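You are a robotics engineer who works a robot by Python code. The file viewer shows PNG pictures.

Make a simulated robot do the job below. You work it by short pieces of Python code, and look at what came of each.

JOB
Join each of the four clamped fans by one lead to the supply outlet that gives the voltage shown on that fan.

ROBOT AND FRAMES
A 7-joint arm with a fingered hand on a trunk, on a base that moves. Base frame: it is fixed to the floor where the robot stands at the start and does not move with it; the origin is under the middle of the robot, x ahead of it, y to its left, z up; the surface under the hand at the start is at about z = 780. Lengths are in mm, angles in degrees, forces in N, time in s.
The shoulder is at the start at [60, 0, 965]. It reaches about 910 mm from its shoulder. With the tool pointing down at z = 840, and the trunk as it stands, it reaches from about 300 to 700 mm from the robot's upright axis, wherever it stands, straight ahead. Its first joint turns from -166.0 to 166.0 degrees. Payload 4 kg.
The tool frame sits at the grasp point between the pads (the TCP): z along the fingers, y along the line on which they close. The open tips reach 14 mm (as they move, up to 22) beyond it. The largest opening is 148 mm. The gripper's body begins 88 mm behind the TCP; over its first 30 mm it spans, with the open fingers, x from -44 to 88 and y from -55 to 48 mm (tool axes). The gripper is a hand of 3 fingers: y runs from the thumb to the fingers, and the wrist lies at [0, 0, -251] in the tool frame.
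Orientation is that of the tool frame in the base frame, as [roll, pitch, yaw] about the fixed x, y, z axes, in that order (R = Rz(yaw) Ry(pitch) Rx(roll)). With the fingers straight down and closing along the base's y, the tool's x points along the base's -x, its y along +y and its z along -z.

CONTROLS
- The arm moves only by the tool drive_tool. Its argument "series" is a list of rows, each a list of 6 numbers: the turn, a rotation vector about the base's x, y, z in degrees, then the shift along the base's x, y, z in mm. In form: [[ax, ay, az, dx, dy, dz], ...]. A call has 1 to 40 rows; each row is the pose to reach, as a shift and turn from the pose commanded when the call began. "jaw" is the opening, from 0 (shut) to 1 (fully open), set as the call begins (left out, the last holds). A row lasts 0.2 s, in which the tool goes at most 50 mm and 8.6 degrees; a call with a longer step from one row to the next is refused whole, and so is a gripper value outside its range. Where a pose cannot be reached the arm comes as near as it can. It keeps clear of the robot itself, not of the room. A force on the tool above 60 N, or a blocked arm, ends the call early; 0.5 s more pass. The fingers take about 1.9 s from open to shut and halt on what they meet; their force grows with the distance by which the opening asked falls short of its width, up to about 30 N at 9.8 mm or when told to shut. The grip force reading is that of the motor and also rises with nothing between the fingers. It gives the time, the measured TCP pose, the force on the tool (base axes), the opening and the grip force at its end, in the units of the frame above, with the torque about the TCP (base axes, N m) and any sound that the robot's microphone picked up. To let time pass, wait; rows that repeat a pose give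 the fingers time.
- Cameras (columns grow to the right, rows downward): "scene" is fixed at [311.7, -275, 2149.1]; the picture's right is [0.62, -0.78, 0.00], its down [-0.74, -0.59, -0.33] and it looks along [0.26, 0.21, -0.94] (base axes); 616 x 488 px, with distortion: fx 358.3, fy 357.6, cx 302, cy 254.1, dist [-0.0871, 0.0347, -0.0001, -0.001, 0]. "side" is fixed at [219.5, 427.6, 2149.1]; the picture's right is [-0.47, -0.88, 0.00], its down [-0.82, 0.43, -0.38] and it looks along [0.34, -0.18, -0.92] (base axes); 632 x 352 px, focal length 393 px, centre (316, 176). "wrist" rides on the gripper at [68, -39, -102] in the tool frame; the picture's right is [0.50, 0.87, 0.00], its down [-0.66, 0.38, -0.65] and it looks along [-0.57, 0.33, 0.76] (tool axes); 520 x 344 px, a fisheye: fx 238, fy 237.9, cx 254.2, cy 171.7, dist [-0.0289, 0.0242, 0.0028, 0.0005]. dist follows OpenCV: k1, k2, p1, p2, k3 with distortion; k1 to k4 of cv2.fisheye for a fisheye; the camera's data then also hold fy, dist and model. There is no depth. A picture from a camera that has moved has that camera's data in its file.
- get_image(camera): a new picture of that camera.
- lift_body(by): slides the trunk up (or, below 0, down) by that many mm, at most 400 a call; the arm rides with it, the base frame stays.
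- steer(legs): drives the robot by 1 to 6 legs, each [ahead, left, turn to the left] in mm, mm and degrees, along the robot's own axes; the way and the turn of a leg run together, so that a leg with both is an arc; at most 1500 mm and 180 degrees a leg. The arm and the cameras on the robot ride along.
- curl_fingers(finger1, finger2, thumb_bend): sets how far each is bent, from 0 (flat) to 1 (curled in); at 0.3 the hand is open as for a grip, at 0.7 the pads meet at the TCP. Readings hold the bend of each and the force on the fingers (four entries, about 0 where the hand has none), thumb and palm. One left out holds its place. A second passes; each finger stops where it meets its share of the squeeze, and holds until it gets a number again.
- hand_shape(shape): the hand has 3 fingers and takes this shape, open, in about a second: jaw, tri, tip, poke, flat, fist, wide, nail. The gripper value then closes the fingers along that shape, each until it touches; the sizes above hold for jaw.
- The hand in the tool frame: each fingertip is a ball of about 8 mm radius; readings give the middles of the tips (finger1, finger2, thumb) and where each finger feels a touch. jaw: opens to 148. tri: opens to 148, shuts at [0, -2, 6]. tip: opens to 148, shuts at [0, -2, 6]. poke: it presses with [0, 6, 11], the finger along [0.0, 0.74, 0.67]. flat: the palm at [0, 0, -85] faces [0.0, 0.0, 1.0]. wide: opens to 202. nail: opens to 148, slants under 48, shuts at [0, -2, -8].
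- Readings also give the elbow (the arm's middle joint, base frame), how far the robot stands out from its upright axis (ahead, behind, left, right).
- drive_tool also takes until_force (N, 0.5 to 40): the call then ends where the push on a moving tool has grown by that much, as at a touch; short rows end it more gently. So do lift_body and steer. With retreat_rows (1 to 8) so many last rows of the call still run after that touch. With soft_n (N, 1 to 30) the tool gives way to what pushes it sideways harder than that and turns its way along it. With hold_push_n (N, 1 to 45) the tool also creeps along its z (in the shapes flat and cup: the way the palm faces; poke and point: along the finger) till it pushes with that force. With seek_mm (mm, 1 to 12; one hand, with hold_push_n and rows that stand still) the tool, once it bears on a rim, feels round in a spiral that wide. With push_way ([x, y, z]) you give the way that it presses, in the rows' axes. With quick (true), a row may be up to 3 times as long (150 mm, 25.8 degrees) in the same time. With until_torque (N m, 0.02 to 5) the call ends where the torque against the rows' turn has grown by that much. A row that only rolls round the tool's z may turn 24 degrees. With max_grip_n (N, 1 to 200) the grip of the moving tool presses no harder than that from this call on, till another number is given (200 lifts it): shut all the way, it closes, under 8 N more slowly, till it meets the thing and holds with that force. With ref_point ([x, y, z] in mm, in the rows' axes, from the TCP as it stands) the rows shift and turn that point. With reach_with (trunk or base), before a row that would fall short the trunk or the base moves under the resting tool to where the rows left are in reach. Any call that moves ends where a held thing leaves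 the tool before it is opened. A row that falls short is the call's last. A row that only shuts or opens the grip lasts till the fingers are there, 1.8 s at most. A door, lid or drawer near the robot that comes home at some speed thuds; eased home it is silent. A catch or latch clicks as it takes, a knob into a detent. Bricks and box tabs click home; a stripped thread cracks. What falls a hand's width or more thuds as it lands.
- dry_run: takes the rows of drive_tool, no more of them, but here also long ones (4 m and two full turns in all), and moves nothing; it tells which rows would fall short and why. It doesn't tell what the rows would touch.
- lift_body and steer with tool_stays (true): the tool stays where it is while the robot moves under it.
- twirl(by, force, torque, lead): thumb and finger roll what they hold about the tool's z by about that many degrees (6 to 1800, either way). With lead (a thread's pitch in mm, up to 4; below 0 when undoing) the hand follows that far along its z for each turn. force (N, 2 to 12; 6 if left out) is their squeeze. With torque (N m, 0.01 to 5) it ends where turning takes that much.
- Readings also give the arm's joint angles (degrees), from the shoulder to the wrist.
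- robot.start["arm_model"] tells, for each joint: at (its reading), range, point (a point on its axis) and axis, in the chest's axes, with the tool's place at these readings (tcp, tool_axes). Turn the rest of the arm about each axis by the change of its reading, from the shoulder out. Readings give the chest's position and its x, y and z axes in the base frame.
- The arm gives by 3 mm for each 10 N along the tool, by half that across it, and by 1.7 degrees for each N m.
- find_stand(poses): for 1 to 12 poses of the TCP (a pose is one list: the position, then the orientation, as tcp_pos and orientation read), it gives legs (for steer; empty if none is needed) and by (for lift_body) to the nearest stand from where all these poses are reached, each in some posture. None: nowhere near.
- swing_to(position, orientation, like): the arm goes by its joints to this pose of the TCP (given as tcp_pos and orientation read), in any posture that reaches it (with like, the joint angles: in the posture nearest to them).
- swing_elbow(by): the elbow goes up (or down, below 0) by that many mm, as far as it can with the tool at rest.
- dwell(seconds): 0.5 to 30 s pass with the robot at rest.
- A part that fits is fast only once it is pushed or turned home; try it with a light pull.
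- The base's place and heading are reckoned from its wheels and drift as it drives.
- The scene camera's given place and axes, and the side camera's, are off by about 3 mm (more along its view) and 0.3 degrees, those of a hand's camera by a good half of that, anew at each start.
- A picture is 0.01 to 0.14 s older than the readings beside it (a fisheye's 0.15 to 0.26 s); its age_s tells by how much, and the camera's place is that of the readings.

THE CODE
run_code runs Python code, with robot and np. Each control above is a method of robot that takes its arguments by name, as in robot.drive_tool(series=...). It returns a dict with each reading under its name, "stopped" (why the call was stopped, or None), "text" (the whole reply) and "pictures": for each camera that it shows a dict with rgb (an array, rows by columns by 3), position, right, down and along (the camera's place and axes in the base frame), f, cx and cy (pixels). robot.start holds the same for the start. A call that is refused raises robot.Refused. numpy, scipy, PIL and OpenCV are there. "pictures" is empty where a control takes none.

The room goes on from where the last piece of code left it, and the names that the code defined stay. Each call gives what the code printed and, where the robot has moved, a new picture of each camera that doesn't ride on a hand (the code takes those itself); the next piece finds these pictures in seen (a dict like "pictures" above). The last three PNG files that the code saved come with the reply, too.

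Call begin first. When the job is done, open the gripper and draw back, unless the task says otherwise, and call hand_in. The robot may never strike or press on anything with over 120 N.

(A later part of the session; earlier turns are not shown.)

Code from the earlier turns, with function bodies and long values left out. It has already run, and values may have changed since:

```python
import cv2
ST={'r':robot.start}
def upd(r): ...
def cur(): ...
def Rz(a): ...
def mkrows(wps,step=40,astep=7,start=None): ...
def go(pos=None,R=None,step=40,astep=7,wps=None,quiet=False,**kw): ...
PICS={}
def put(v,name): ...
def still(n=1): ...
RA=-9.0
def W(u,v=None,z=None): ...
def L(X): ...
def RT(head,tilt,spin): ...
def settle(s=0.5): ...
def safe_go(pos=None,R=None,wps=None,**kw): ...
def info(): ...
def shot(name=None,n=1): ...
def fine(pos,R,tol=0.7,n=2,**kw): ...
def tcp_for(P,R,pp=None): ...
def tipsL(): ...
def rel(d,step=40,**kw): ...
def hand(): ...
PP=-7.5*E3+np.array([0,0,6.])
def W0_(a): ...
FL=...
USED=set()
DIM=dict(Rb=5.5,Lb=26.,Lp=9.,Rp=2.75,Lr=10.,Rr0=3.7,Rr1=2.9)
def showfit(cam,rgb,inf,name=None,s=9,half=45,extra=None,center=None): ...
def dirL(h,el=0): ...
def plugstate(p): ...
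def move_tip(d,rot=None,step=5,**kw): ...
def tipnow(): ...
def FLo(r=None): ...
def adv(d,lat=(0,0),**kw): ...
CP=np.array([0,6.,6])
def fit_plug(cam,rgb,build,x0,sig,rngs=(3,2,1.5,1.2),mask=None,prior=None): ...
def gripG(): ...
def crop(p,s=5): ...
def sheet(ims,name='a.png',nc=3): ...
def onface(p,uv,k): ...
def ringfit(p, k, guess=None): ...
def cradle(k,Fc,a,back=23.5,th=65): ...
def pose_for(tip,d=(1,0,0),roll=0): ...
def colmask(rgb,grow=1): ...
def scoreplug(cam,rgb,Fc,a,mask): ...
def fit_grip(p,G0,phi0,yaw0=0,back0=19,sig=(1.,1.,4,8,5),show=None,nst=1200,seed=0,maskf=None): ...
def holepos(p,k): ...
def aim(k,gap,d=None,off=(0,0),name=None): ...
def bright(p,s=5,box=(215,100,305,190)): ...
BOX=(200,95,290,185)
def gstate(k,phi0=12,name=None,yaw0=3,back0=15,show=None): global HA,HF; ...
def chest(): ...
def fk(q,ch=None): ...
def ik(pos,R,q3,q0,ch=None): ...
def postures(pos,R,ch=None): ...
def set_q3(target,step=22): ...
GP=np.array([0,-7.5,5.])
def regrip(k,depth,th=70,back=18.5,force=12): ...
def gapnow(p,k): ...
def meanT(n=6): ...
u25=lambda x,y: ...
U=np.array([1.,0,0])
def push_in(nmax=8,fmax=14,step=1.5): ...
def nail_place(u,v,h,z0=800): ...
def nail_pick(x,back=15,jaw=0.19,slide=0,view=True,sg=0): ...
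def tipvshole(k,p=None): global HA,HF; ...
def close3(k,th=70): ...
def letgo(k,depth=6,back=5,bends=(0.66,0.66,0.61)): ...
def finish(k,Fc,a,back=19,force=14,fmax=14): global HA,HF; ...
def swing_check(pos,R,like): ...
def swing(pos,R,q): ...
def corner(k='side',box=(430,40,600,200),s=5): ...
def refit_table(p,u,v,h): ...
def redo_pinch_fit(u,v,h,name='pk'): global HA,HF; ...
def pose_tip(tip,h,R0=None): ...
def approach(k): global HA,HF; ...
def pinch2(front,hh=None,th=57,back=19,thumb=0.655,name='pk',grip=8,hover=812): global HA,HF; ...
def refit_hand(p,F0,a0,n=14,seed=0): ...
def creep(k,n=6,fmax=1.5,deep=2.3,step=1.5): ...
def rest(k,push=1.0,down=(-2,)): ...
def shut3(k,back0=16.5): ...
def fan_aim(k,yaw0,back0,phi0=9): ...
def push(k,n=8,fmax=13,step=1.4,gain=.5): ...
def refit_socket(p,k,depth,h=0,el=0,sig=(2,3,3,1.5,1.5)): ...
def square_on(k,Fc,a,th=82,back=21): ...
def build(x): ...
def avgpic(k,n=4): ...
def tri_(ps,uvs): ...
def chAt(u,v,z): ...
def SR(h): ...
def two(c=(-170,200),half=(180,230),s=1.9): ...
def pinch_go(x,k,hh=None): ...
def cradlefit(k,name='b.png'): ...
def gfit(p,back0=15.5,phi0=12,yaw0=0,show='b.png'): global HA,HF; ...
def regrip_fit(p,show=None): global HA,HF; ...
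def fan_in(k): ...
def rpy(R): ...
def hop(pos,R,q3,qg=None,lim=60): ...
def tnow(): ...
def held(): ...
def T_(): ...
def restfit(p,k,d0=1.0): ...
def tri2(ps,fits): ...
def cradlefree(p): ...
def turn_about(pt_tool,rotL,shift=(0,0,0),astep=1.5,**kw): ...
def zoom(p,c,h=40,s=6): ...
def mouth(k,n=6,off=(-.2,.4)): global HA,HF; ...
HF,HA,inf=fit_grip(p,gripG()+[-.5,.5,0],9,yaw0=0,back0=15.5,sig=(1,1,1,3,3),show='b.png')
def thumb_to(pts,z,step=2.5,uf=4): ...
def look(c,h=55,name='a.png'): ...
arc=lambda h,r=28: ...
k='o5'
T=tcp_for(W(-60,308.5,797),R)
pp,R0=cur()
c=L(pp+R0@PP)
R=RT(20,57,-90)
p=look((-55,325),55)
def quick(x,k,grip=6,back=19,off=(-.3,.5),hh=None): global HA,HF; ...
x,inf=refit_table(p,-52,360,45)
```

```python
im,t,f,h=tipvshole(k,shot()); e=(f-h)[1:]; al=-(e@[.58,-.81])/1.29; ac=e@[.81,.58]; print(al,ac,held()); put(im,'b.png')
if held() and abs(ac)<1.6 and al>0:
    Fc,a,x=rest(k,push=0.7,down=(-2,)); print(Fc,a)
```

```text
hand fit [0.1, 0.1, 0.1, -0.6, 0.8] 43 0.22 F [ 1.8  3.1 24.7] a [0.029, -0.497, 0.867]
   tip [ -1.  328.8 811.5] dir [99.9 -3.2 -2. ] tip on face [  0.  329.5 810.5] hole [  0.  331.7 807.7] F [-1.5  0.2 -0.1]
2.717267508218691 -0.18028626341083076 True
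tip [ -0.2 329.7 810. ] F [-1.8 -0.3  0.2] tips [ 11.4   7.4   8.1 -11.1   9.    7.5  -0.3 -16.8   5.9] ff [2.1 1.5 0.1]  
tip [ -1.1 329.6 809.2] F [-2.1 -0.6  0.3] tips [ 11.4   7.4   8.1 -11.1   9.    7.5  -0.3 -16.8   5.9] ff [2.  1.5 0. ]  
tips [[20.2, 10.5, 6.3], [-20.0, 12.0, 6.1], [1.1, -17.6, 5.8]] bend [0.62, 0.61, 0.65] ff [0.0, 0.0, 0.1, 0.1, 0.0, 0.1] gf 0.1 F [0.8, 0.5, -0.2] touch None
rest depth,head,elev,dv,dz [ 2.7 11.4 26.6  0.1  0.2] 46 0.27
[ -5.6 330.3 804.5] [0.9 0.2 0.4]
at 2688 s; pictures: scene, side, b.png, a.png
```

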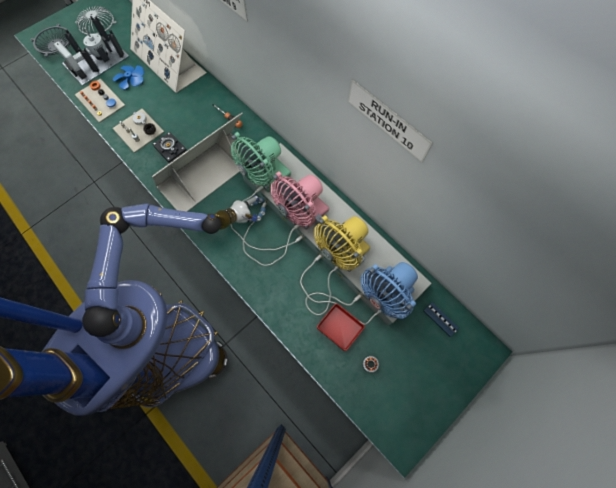

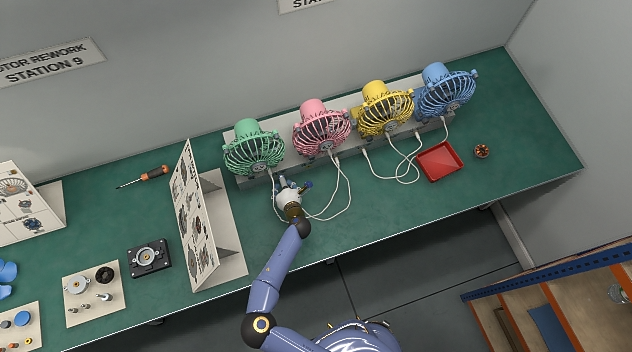

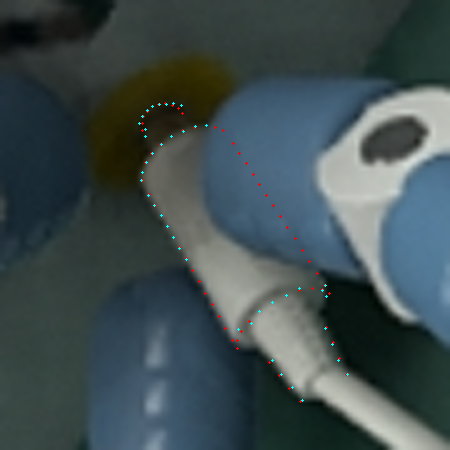

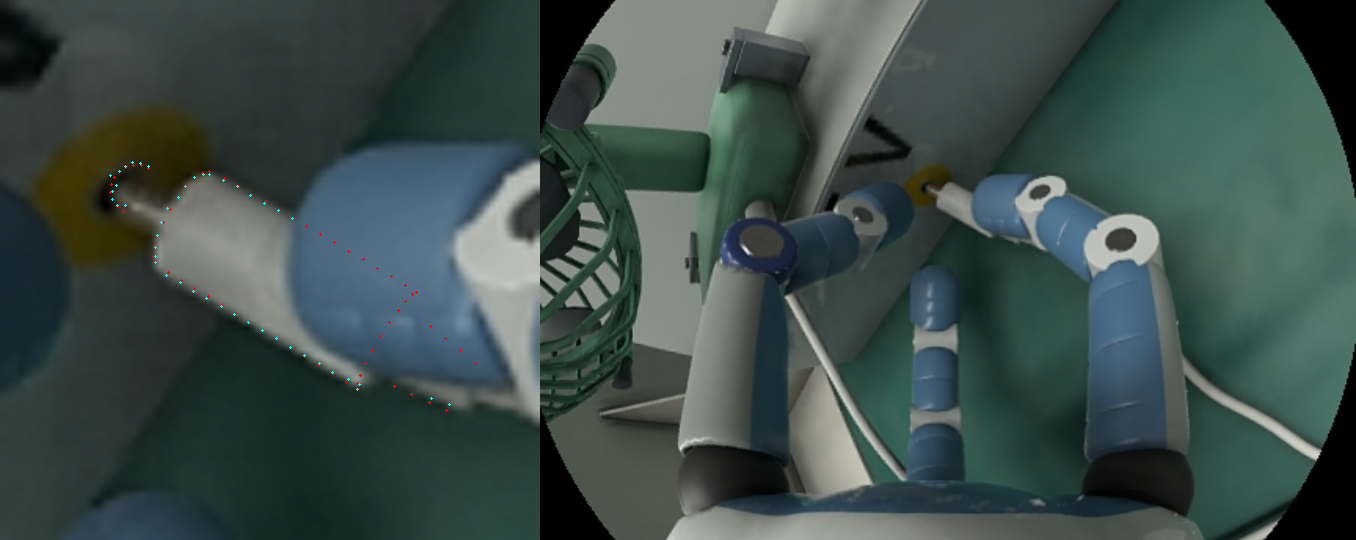

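```python
def restfit(p,k,d0=1.5,hs=(0,8,16,24),es=(14,20,26,32)):
    best=None
    def build(x):
        a=dirL(x[1],x[2]); tip=np.array(FL[k])+[x[0],x[3],x[4]]; return W(tip-DIM['Lp']*a),Rz(RA)@a
    for h0 in hs:
        for e0 in es:
            x,inf=fit_plug(p,p['rgb'],build,[d0,h0,e0,0,0],np.array((1.5,6,6,.8,.8)),(4,3,2,1.5,1.2)); s=inf['n']-40*inf['rms']
            if best is None or s>best[0]: best=(s,x,inf,build(x))
    s,x,inf,(Fc,a)=best; print('rest depth,head,elev,dv,dz',np.round(x,1),inf['n'],round(inf['rms'],2))
    return L(Fc),a@Rz(RA),x,showfit(p,p['rgb'],inf,s=6)[:540]
ps=[PICS['rs']]; fs=[(Fc,a)]; ims=[]
rel([-6,-3,4],step=3,quiet=True)
for P,h,th in [((-52,320,818),14,64),((-50,322,832),2,52)]:
    safe_go(W(*P),RT(h,th,-90),step=5,astep=3,quiet=True,until_force=3); settle(); q_=shot(n=3); F_,a_,x_,im=restfit(q_,k); ps.append(q_); fs.append((F_,a_)); ims.append(im); print(holepos(q_,k))
for idx in ([1,2],[0,1,2]):
    o=tri2([ps[i] for i in idx],[fs[i] for i in idx]); d=o[1]-o[2]; print(np.round(o,1).tolist(),np.linalg.norm(d).round(1),np.degrees(np.arctan2(d[1],d[0])).round(1),np.degrees(np.arcsin(d[2]/np.linalg.norm(d))).round(1))
put(np.hstack(ims+[cv2.resize(ps[1]['rgb'],(816,540))]),'a.png')
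```

```text
rest depth,head,elev,dv,dz [ 1.  13.6 22.2  0.6  0.3] 67 0.25
[  0.  332.7 808.6]
rest depth,head,elev,dv,dz [ 0.8 15.5 20.   0.   0. ] 55 0.25
[  0.  331.8 809. ]
[[-1.0, 330.5, 810.4], [-9.3, 328.4, 807.0], [-32.8, 322.0, 798.3], [-41.9, 319.3, 795.3]] 25.8 15.3 19.7
[[-1.3, 329.9, 811.4], [-9.3, 328.2, 807.5], [-31.9, 322.9, 797.3], [-40.7, 320.8, 793.6]] 25.3 13.1 23.6
at 2693 s; pictures: scene, side, a.png
```

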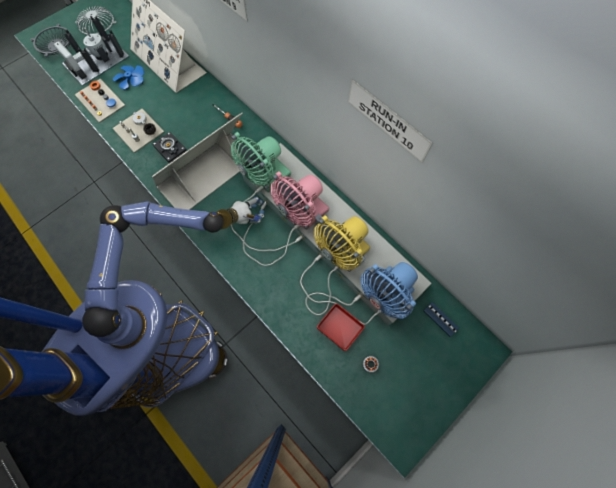

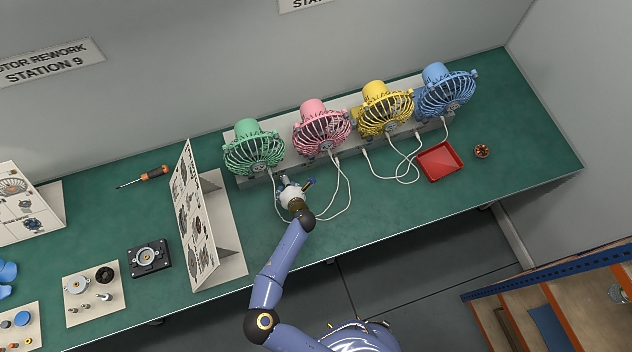

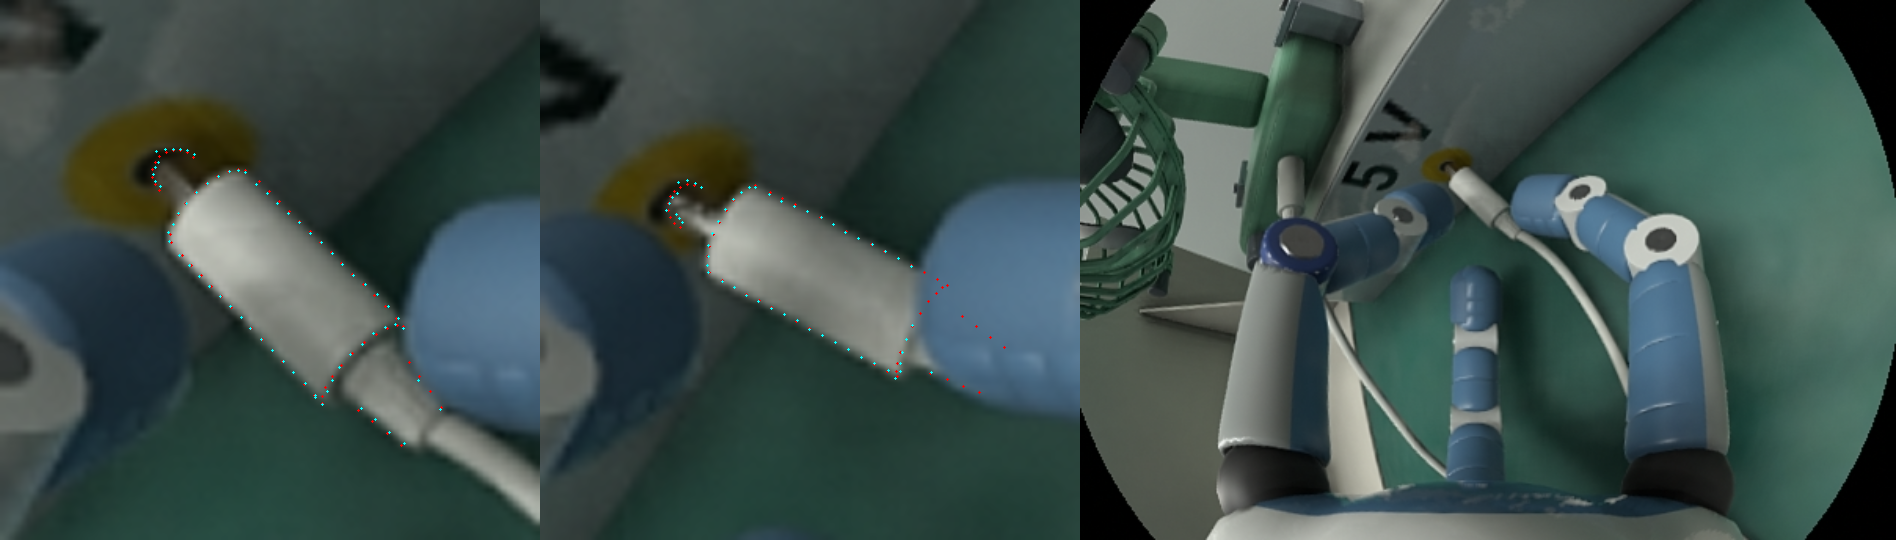

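```python
Fc=np.array([-8.4,329.2,805.8]); a=dirL(15,21); back=22.5; hd=15
C=Fc-back*a; R=RT(hd,65,-90); print(C)
upd(robot.curl_fingers(finger1=0.625,finger2=0.625,thumb_bend=0.60))
zc=max(C[2]-8,789.8); Cx=C+1.5*dirL(hd)
safe_go(tcp_for(W(Cx[0]-8,Cx[1]-2,zc+20),R,CP),R,step=5,astep=3,quiet=True,until_force=3)
T=tcp_for(W(Cx[0],Cx[1],zc+11),R,CP); go(T,R,step=5,quiet=True); fine(T,R); settle(); ims=[crop(shot())]; print(tipsL()[:2].ravel())
r=rel([0,0,-7],step=1,until_force=2,quiet=True); print(tipsL()[:2].ravel(),r['stopped'] is not None)
upd(robot.curl_fingers(finger1=0.655,finger2=0.655)); rel([0,0,-2.5],quiet=True); print(tipsL()[:2].ravel()); ims.append(crop(shot()))
upd(robot.curl_fingers(finger1=0.68,finger2=0.68)); settle(); hand(); print(tipsL()[:2].ravel())
p=shot(n=3); ims.append(crop(p)); put(np.hstack(ims),'a.png'); HF,HA=cradlefree(p); print(plugstate(p))
```

```text
[-28.7 323.8 797.7]
[-23.6 305.6 795.9 -35.1 344.1 794.7]
[-23.8 304.1 788.8 -34.7 341.2 788.6] True
[-24.5 308.9 791.2 -32.5 338.4 791.5]
tips [[9.9, 5.6, 6.6], [-11.5, 6.1, 5.9], [0.3, -26.1, 5.8]] bend [0.68, 0.68, 0.6] ff [0.3, 0.1, 0.0, 0.0, 0.0, 0.0] gf 0.0 F [0.4, -0.5, -0.5] touch None
[-24.3 314.2 792.1 -30.8 334.6 792. ]
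cradle dx,dup,back,phi,yaw [ 1.  -0.3 24.  31.5 -7.8] 41 0.25
(array([  2.3, 335.8, 804. ]), array([0.9, 0.4, 0.1]))
at 2703 s; pictures: scene, side, a.png, b.png
```

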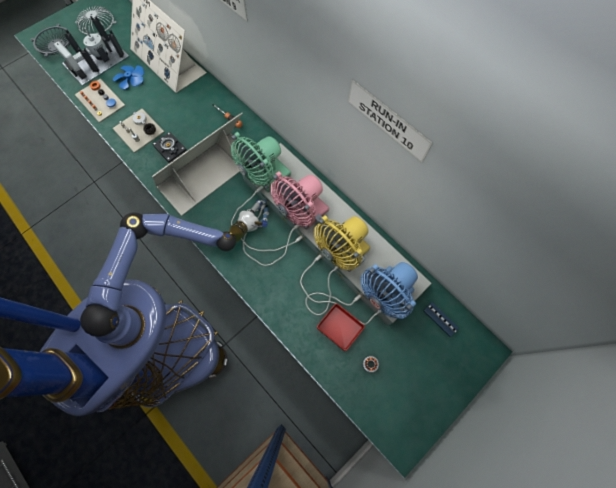

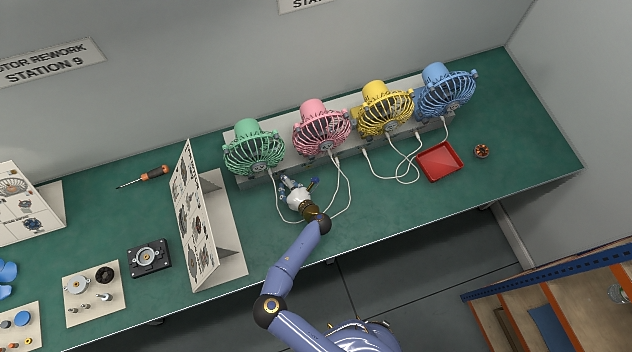

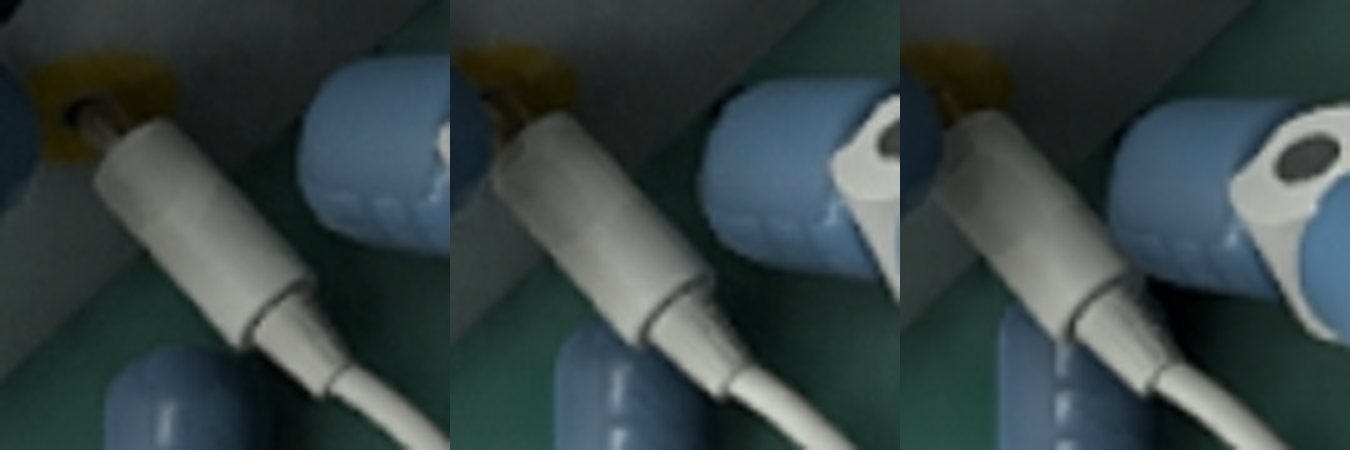

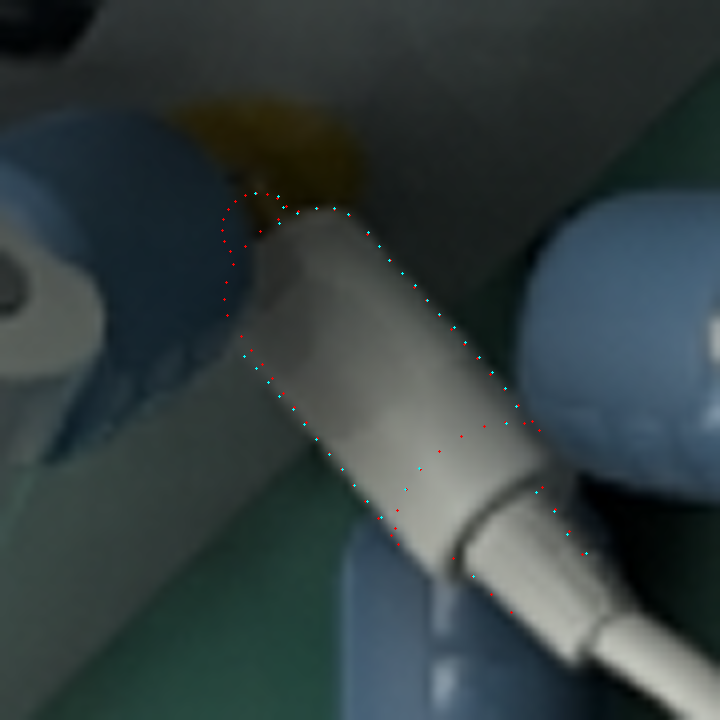

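```python
rel([-.5,0,3.8],step=1.3,quiet=True); settle(); ims=[crop(shot())]
rel([-.3,0.3,3.6],step=1.3,quiet=True); settle(); print(tipsL()[:2].ravel()); hand()
p=shot(n=3); ims.append(crop(p)); put(np.hstack(ims),'a.png'); HF,HA=cradlefree(p); print(plugstate(p),holepos(p,k))
```

```text
[-24.9 313.5 799.3 -30.8 331.9 798.8]
tips [[9.9, 5.6, 6.6], [-9.4, 6.5, 6.1], [0.3, -26.1, 5.8]] bend [0.68, 0.68, 0.6] ff [0.1, 0.1, 0.1, 0.0, 0.1, 0.1] gf 0.4 F [0.8, 0.1, 0.3] touch None
cradle dx,dup,back,phi,yaw [ 0.4 -0.7 18.  28.6 -0. ] 52 0.16
(array([ -1.6, 329.8, 810.5]), array([1. , 0.3, 0.1])) [  0.  331.5 808.7]
at 2706 s; pictures: scene, side, a.png, b.png
```

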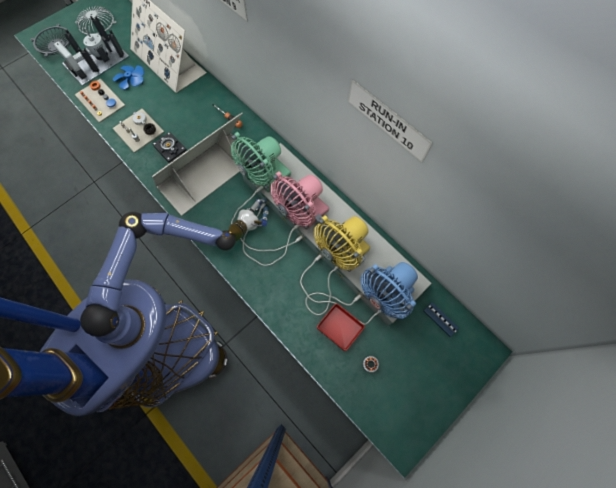

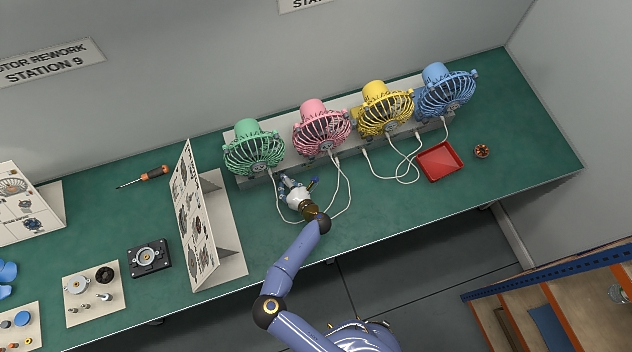

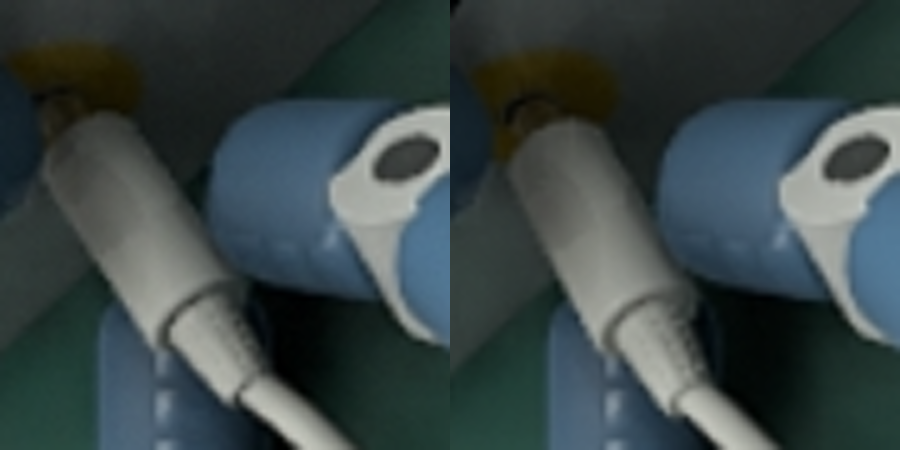

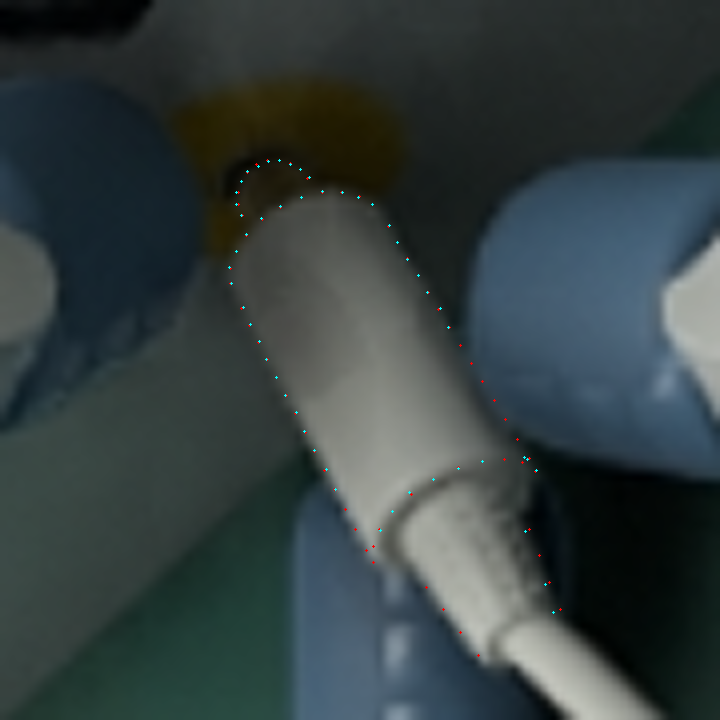

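```python
upd(robot.drive_tool(series=still(6),jaw=0,max_grip_n=5)); settle(); hand(); print(FLo())
upd(robot.drive_tool(series=still(4),jaw=0,max_grip_n=12)); settle(); hand(); print(FLo())
rel(-12*dirL(15)+[0,0,2],step=3,quiet=True); settle(); p=shot(n=3)
HF,HA,inf=fit_grip(p,gripG()+[-.5,.5,0],12,yaw0=0,back0=14.5,sig=(1,1,1.5,5,3)); print(plugstate(p))
T2,R2=pose_tip((-12,331.8,809.5),0); safe_go(T2,R2,step=6,astep=3,quiet=True,until_force=3); settle()
move_tip([0,0,0],rot=[0,-9,0],until_force=2); settle(); hand(); info(); print(FLo())
p=shot(n=3)
HF,HA,inf=fit_grip(p,gripG()+[-.5,.5,0],10,yaw0=0,back0=14.5,sig=(1,1,1.5,4,3),show='b.png'); print(plugstate(p),holepos(p,k)); put(cv2.resize(p['rgb'],(1040,688)),'a.png')
```

```text
tips [[4.8, 2.7, 5.7], [-5.8, 2.0, 6.1], [-0.1, -20.5, 6.0]] bend [0.7, 0.7, 0.63] ff [0.0, 0.1, 0.0, 0.0, 3.8, 0.0] gf 5.2 F [0.1, -0.5, 0.0] touch [None, None, [-0.3, -15.2, 7.5]]
[-0.1  0.  -0.2]
tips [[4.5, 2.0, 5.7], [-5.8, 2.0, 6.1], [0.6, -20.1, 5.3]] bend [0.71, 0.71, 0.63] ff [0.0, 0.1, 0.0, 0.1, 9.3, 0.0] gf 12.8 F [0.9, -0.4, -0.4] touch [None, None, [-1.0, -14.7, 6.1]]
[-0.1  0.1 -0.5]
grip fit dx,dup,back,phi,yaw [-0.1, -0.3, 13.6, 11.0, -0.6] 38 0.17 score 161
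(array([-13.6, 328.9, 807.5]), array([ 0.9,  0.3, -0.2]))
tips [[4.5, 2.0, 5.7], [-5.8, 2.0, 6.1], [0.6, -20.1, 5.3]] bend [0.71, 0.71, 0.63] ff [0.0, 0.0, 0.0, 0.0, 9.4, 0.0] gf 11.8 F [0.7, 0.3, -0.3] touch [None, None, [0.3, -14.2, 6.3]]
L tcp [-42.6 331.2 806.5] elbow [-518.2  540.8  969.9] wrist [-284.   334.2  875.3] q [-46.6, 94.1, -72.2, 101.4, 1.2, -45.7, -97.4] base [-13.4, 348.9, -0.4]
[-0.   0.1 -0.2]
grip fit dx,dup,back,phi,yaw [-1.3, 0.0, 14.0, 13.9, -2.2] 37 0.33 score 146
(array([-10.6, 332.9, 811.6]), array([ 1.,  0., -0.])) [  0.  330.7 809.9]
at 2716 s; pictures: scene, side, b.png, a.png
```

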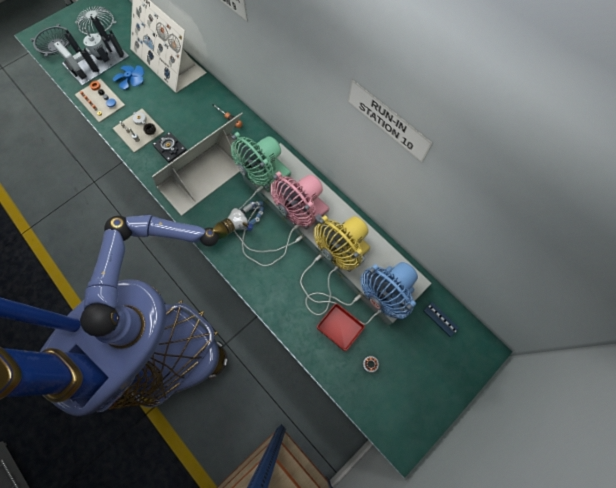

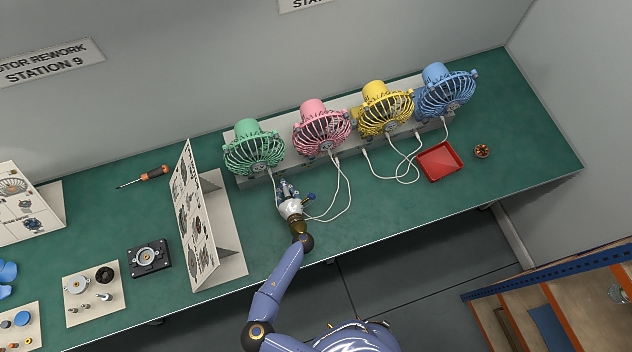

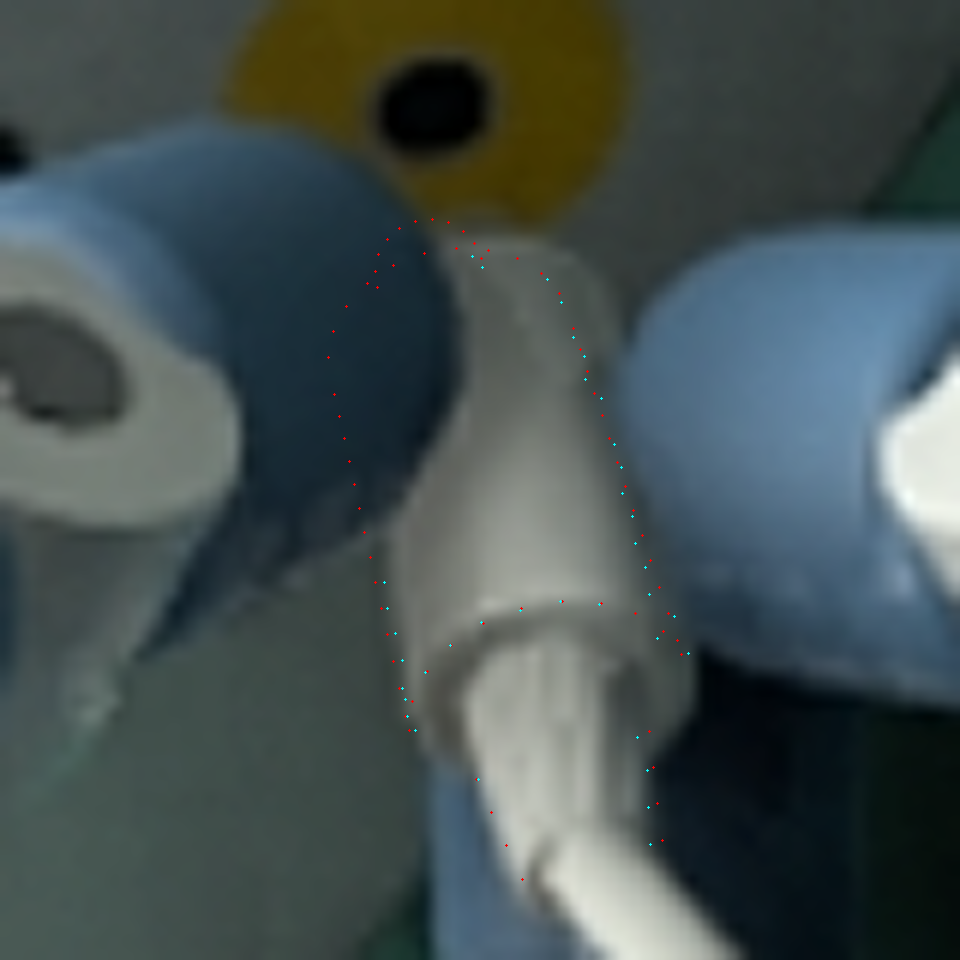

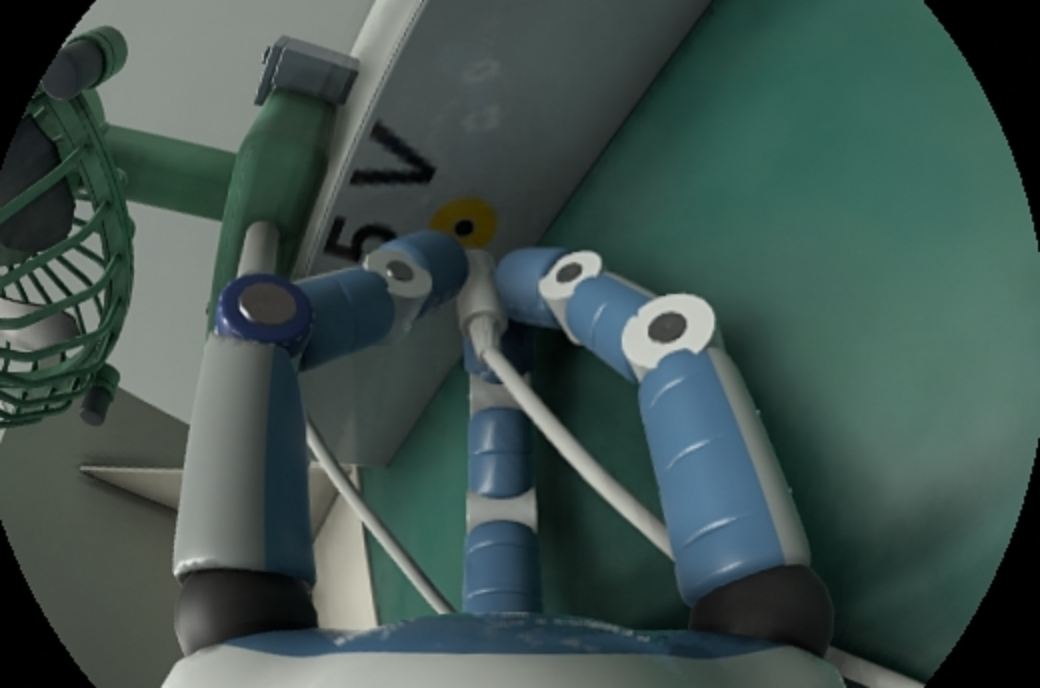

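```python
HF,HA,inf=fit_grip(p,gripG()+[-.5,.7,0],10,yaw0=0,back0=13.8,sig=(.5,.5,.8,1.5,1.5)); t,a=plugstate(p); h=holepos(p,k); print(t,a*100,h)
move_tip(np.array([-5.5,331.2,809.3])-t,rot=[0,-2,0],until_force=2.5); settle(); print(FLo())
p=shot(n=3)
HF,HA,inf=fit_grip(p,gripG()+[-.5,.7,0],10,yaw0=0,back0=13.8,sig=(.5,.5,.8,1.5,1.5),show='b.png'); t,a=plugstate(p); h=holepos(p,k); print(t,a*100,h)
```

```text
grip fit dx,dup,back,phi,yaw [-0.1, -0.2, 13.3, 10.1, 0.8] 27 0.2 score 132
[-11.5 330.5 809.7] [ 99.4  -2.7 -10.3] [  0.  330.7 809.9]
[-0.5 -0.3 -0.3]
grip fit dx,dup,back,phi,yaw [-0.2, -0.2, 13.3, 10.3, 0.2] 29 0.21 score 140
[ -6.6 331.8 809.6] [99.7 -1.6 -7. ] [  0.  331.4 809.2]
at 2717 s; pictures: scene, side, b.png
```

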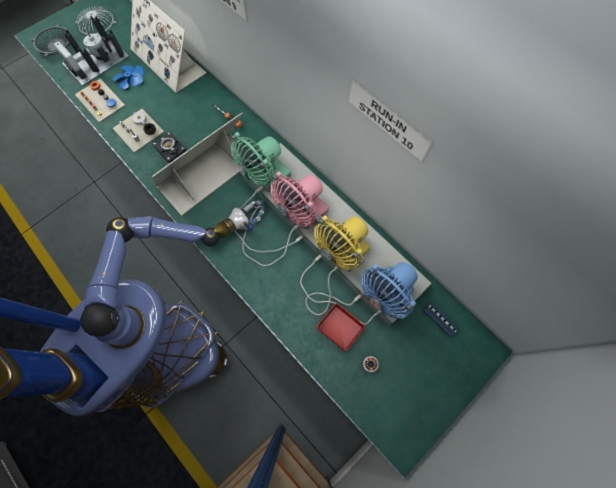

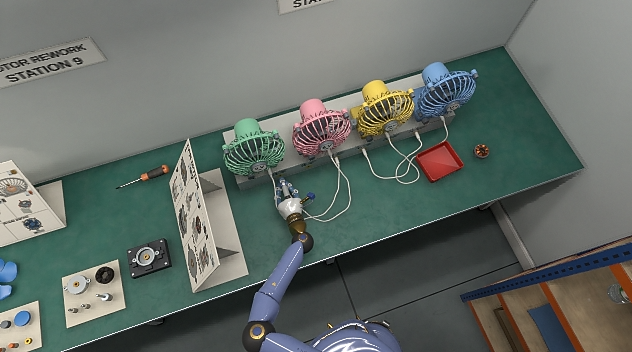

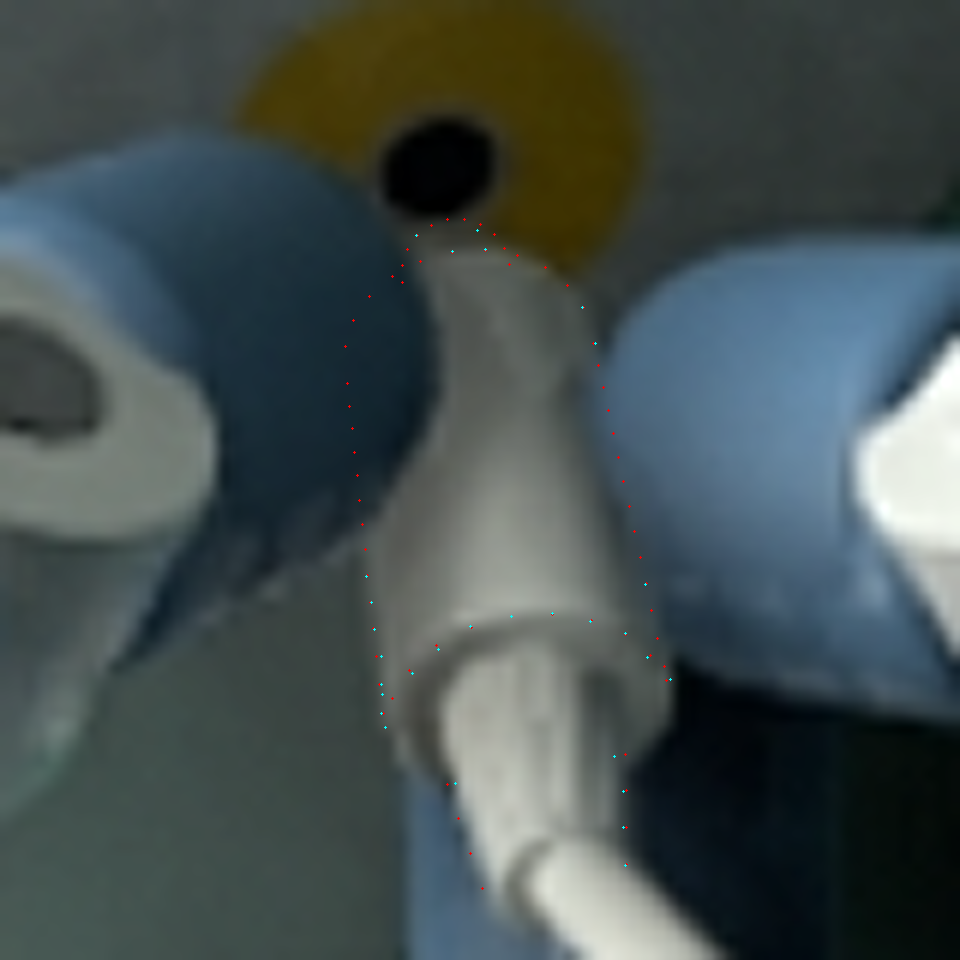

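```python
adv(3,(-.4,0))
for i in range(6):
    adv(1.4,(0,0))
    if -FLo()[0]>2.0: break
i1=bright(shot(n=2),box=BOX)
sn=push(k,n=6,fmax=10,step=1.2,gain=.3); hand(); print(L(cur()[0]+cur()[1]@gripG())); put(np.hstack([i1,bright(shot(n=2),box=BOX)]),'a.png')
```

```text
tip [ -2.8 333.7 809.8] F [ 0.2 -0.1 -0.2] tips [  4.5   2.    5.7  -5.8   2.    6.1   0.6 -20.1   5.3] ff [0.  0.  9.3]  
tip [ -1.8 332.7 809.8] F [-0.2 -0.2 -0.1] tips [  4.5   2.    5.7  -5.8   2.    6.1   0.6 -20.1   5.3] ff [0.  0.1 9.3]  
tip [ -0.3 332.3 808.9] F [ 0.1 -0.4 -0.2] tips [  4.5   2.    5.7  -5.8   2.    6.1   0.6 -20.1   5.3] ff [0.  0.  9.4]  
tip [  1.1 333.9 807.2] F [-0.3 -0.4  0.3] tips [  4.5   2.    5.7  -5.8   2.    6.1   0.6 -20.1   5.3] ff [0.1 0.  9.3]  
tip [  1.3 333.2 809.2] F [-1.7 -1.2 -0.4] tips [  4.5   2.    5.7  -5.8   2.    6.1   0.6 -20.1   5.3] ff [0.  0.  9.3]  
tip [  2.4 332.7 808.7] F [-2.6 -0.6 -0.8] tips [  4.5   2.    5.7  -5.8   2.    6.1  -0.5 -19.2   5.4] ff [0.  0.  8.9]  
tip [  3.5 333.2 809.3] F [-4.  -0.9 -0.7] tips [  4.5   2.    5.7  -5.8   2.    6.1  -0.5 -19.2   5.4] ff [0.1 0.  9.4]  
tip [  4.1 332.5 809.5] F [-5.  -0.4 -0.3] tips [  4.5   2.    5.7  -5.8   2.    6.1  -0.5 -19.2   5.4] ff [0.  0.  9.7]  
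tip [  4.6 332.3 809.1] F [-7.3  0.1 -0.2] tips [  4.5   2.    5.7  -5.8   2.    6.1  -0.5 -19.2   5.4] ff [0.  0.2 9.8]  
tip [  6.6 332.1 808.1] F [-8.3  0.5  0.1] tips [  4.5   2.    5.7  -5.8   2.    6.1  -0.5 -19.2   5.4] ff [ 0.1  0.1 10.8]  
tip [  7.  332.4 808.4] F [-9.  -0.3  0.1] tips [  4.5   2.    5.7  -5.8   2.    6.1  -0.5 -19.2   5.4] ff [ 0.   0.1 10.5]  
tip [  8.1 330.4 809. ] F [-11.8  -0.1  -0.4] tips [  4.9   2.8   6.1  -5.8   2.    6.1   0.  -18.5   4.3] ff [ 0.   0.1 11.1]  
no snap [-16.9 325.1 800.4 -16.6 335.8 801.2 -13.3 329.9 821.5] [None, None, [0.4, -14.4, 4.5]]
tips [[4.9, 2.8, 6.1], [-5.8, 2.0, 6.1], [0.0, -18.5, 4.3]] bend [0.71, 0.71, 0.63] ff [0.0, 0.1, 0.0, 0.0, 11.1, 0.0] gf 12.1 F [-12.0, 2.5, -1.7] touch [None, None, [0.4, -14.4, 4.5]]
[-15.1 330.2 810.5]
at 2728 s; pictures: scene, side, a.png
```

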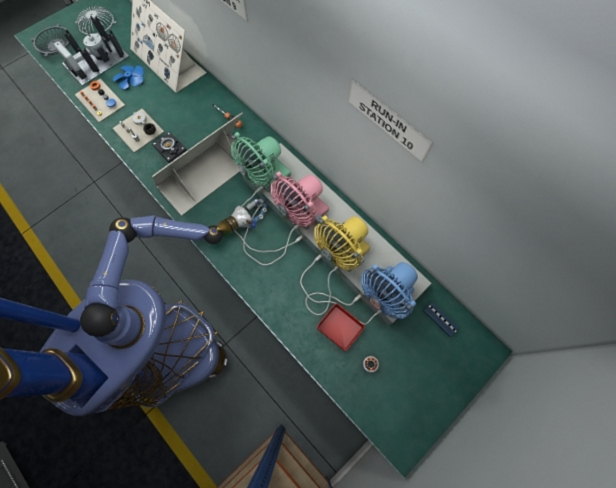

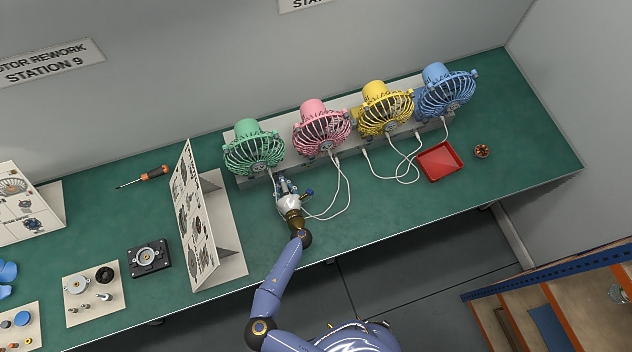

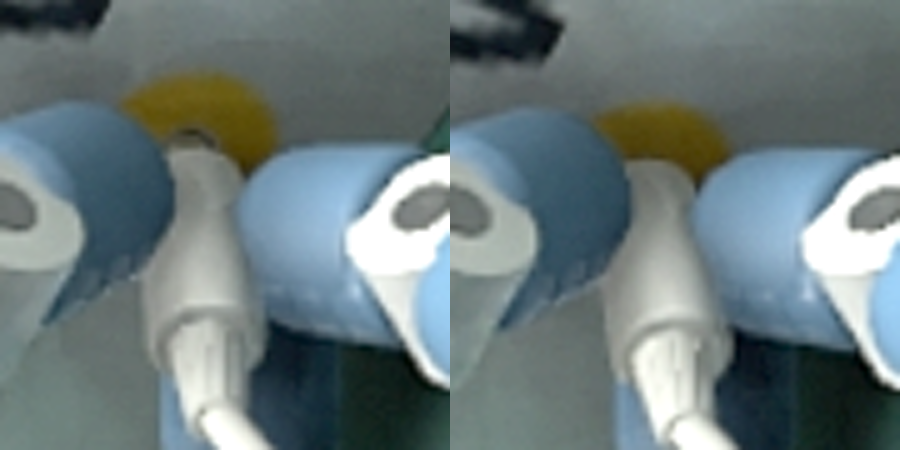

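```python
upd(robot.drive_tool(series=still(3),jaw=0,max_grip_n=15)); hand()
sn=push(k,n=3,fmax=14,step=1.1,gain=.3); hand(); put(bright(shot(n=2),box=BOX),'a.png')
```

```text
tips [[4.9, 2.8, 6.1], [-5.3, 1.2, 5.1], [0.6, -17.9, 4.3]] bend [0.71, 0.71, 0.63] ff [0.0, 0.1, 0.1, 0.0, 14.2, 0.0] gf 14.5 F [-12.1, 1.8, -0.5] touch [None, None, [0.4, -13.4, 5.1]]
tip [  9.3 332.5 808.5] F [-9.9  0.   0.3] tips [  4.9   2.8   6.1  -5.3   1.2   5.1   0.6 -17.9   4.3] ff [ 0.   0.1 16.9]  ['heard: snap']
SNAPPED [-15.6 327.3 799.9 -16.  337.5 801.7 -12.2 331.5 820.4] [None, None, [-0.1, -13.8, 5.7]]
tips [[4.9, 2.8, 6.1], [-5.3, 1.2, 5.1], [0.6, -17.9, 4.3]] bend [0.71, 0.71, 0.63] ff [0.0, 0.1, 0.0, 0.1, 16.9, 0.1] gf 15.1 F [-10.6, 1.4, 0.7] touch [None, None, [-0.1, -13.8, 5.7]]
at 2730 s; pictures: scene, side, a.png
```

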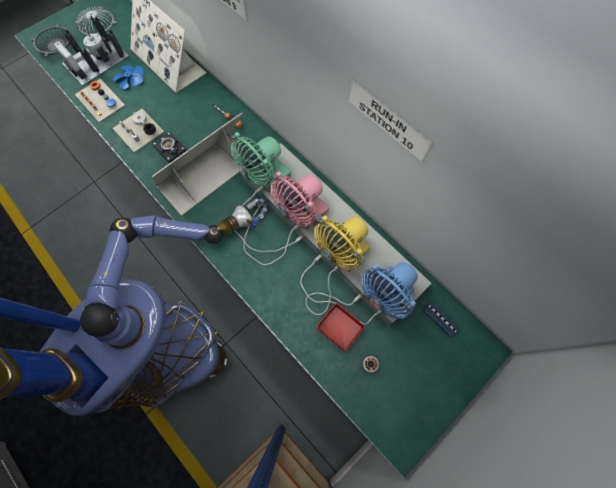

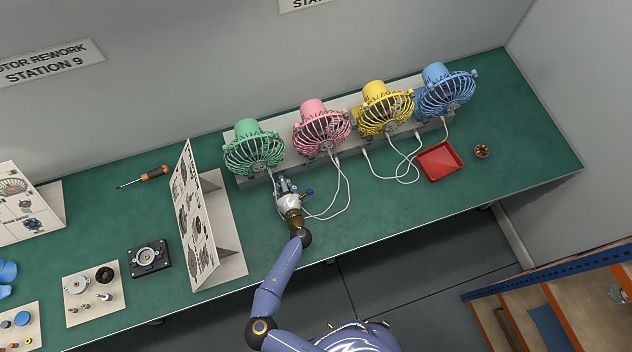

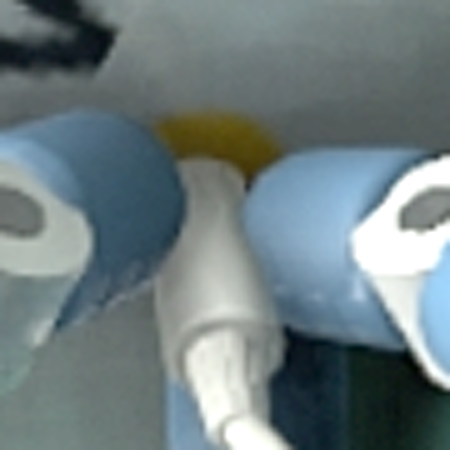

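```python
for i in range(3):
    adv(1.1,(0,0))
    if -FLo()[0]>13.5: break
Fc,a,x=letgo(k,9,back=10,bends=(0.678,0.678,0.61)); print(Fc,FLo())
```

```text
tip [  9.5 332.6 808.8] F [-11.7  -0.4  -0.6] tips [  4.9   2.8   6.1  -5.2   3.2   5.7   0.6 -17.9   4.3] ff [ 0.1  0.1 18.2]  
tip [  9.6 332.5 808.9] F [-13.8   0.2   0.5] tips [  4.9   2.8   6.1  -5.2   3.2   5.7   0.6 -17.9   4.3] ff [ 0.1  0.1 20.5]  
tip [  9.3 332.6 808.6] F [-7.9  0.2  0.5] tips [  4.9   2.8   6.1  -5.2   3.2   5.7   0.6 -17.9   4.3] ff [ 0.   0.1 17.6]  
tip [  8.3 331.9 809.6] F [-1.5 -0.6 -0.1] tips [  4.9   2.8   6.1  -4.3   2.2   5.4   0.3 -17.8   4.3] ff [ 0.   0.  13.6]  
tips [[11.4, 7.2, 6.1], [-12.8, 7.2, 5.5], [0.7, -24.5, 6.4]] bend [0.67, 0.67, 0.61] ff [0.1, 0.0, 0.0, 0.1, 0.0, 0.1] gf 0.1 F [-0.2, -0.1, -0.4] touch None
socket fit depth,head,elev,dv,dz [8.3, 0.3, 2.0, -0.9, 0.8] 56 0.25
[ -1.2 330.8 809. ] [ 0.1 -0.1  0.2]
at 2736 s; pictures: scene, side, a.png
```

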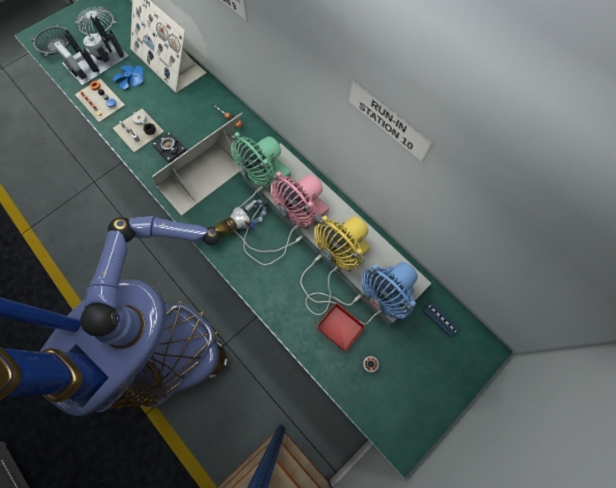

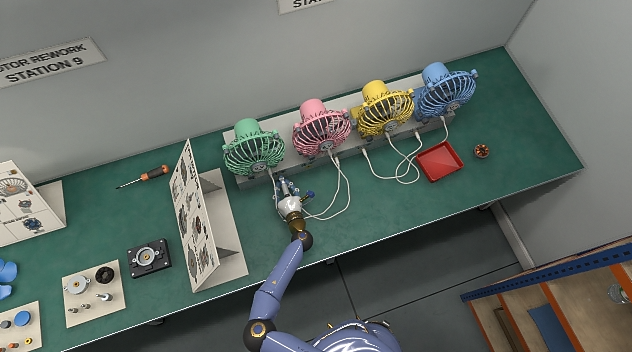

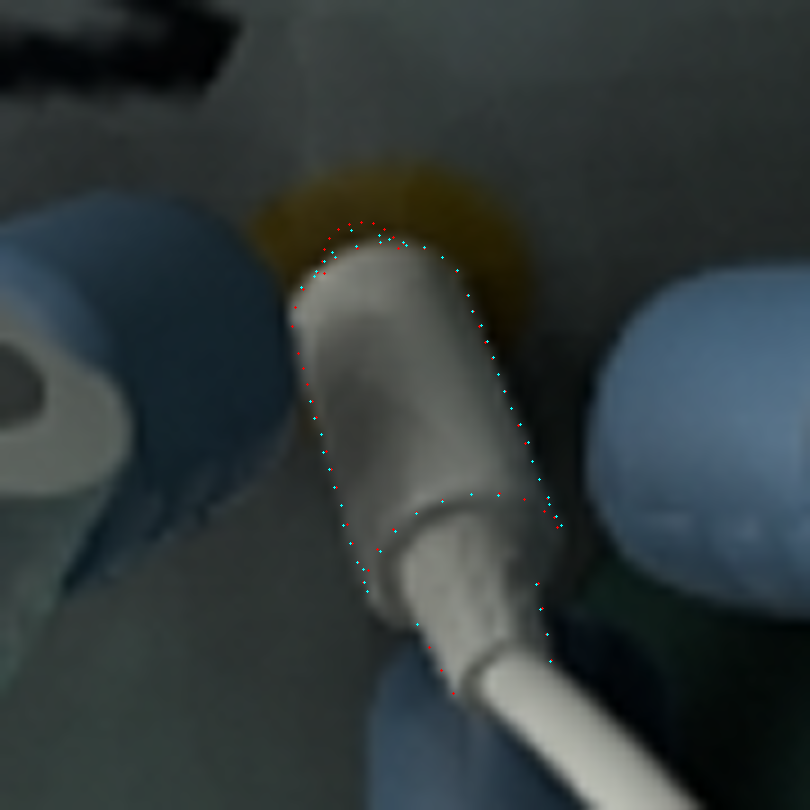

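```python
USED.add('o5')
rel([-12,0,2],step=3,quiet=True); turn_about(GP,[0,10,0],astep=2.5,until_force=3); settle()
upd(robot.curl_fingers(finger1=0.60,finger2=0.60,thumb_bend=0.60)); settle(); hand()
r=rel([-30,-8,8],step=6,until_force=3,quiet=True); print(r['stopped']); settle(); p0=shot()
r=rel([-25,-20,50],step=8,until_force=3,quiet=True); print(r['stopped']); settle(); p=shot(n=2); info()
put(np.hstack([cv2.resize(q_['rgb'],(907,600)) for q_ in (p0,p)]),'b.png')
```

```text
tips [[21.8, 13.1, 6.1], [-22.5, 12.8, 5.7], [0.5, -25.8, 5.8]] bend [0.6, 0.6, 0.6] ff [0.0, 0.0, 0.0, 0.0, 0.0, 0.0] gf 0.0 F [-0.7, -1.0, -0.4] touch None
None
None
L tcp [-99.8 303.4 865.3] elbow [-524.7  546.2 1063.9] wrist [-329.3  305.8  967. ] q [-48.6, 78.9, -75.6, 116.2, -21.0, -53.0, -94.5] base [-13.4, 348.9, -0.4]
at 2746 s; pictures: scene, side, b.png
```

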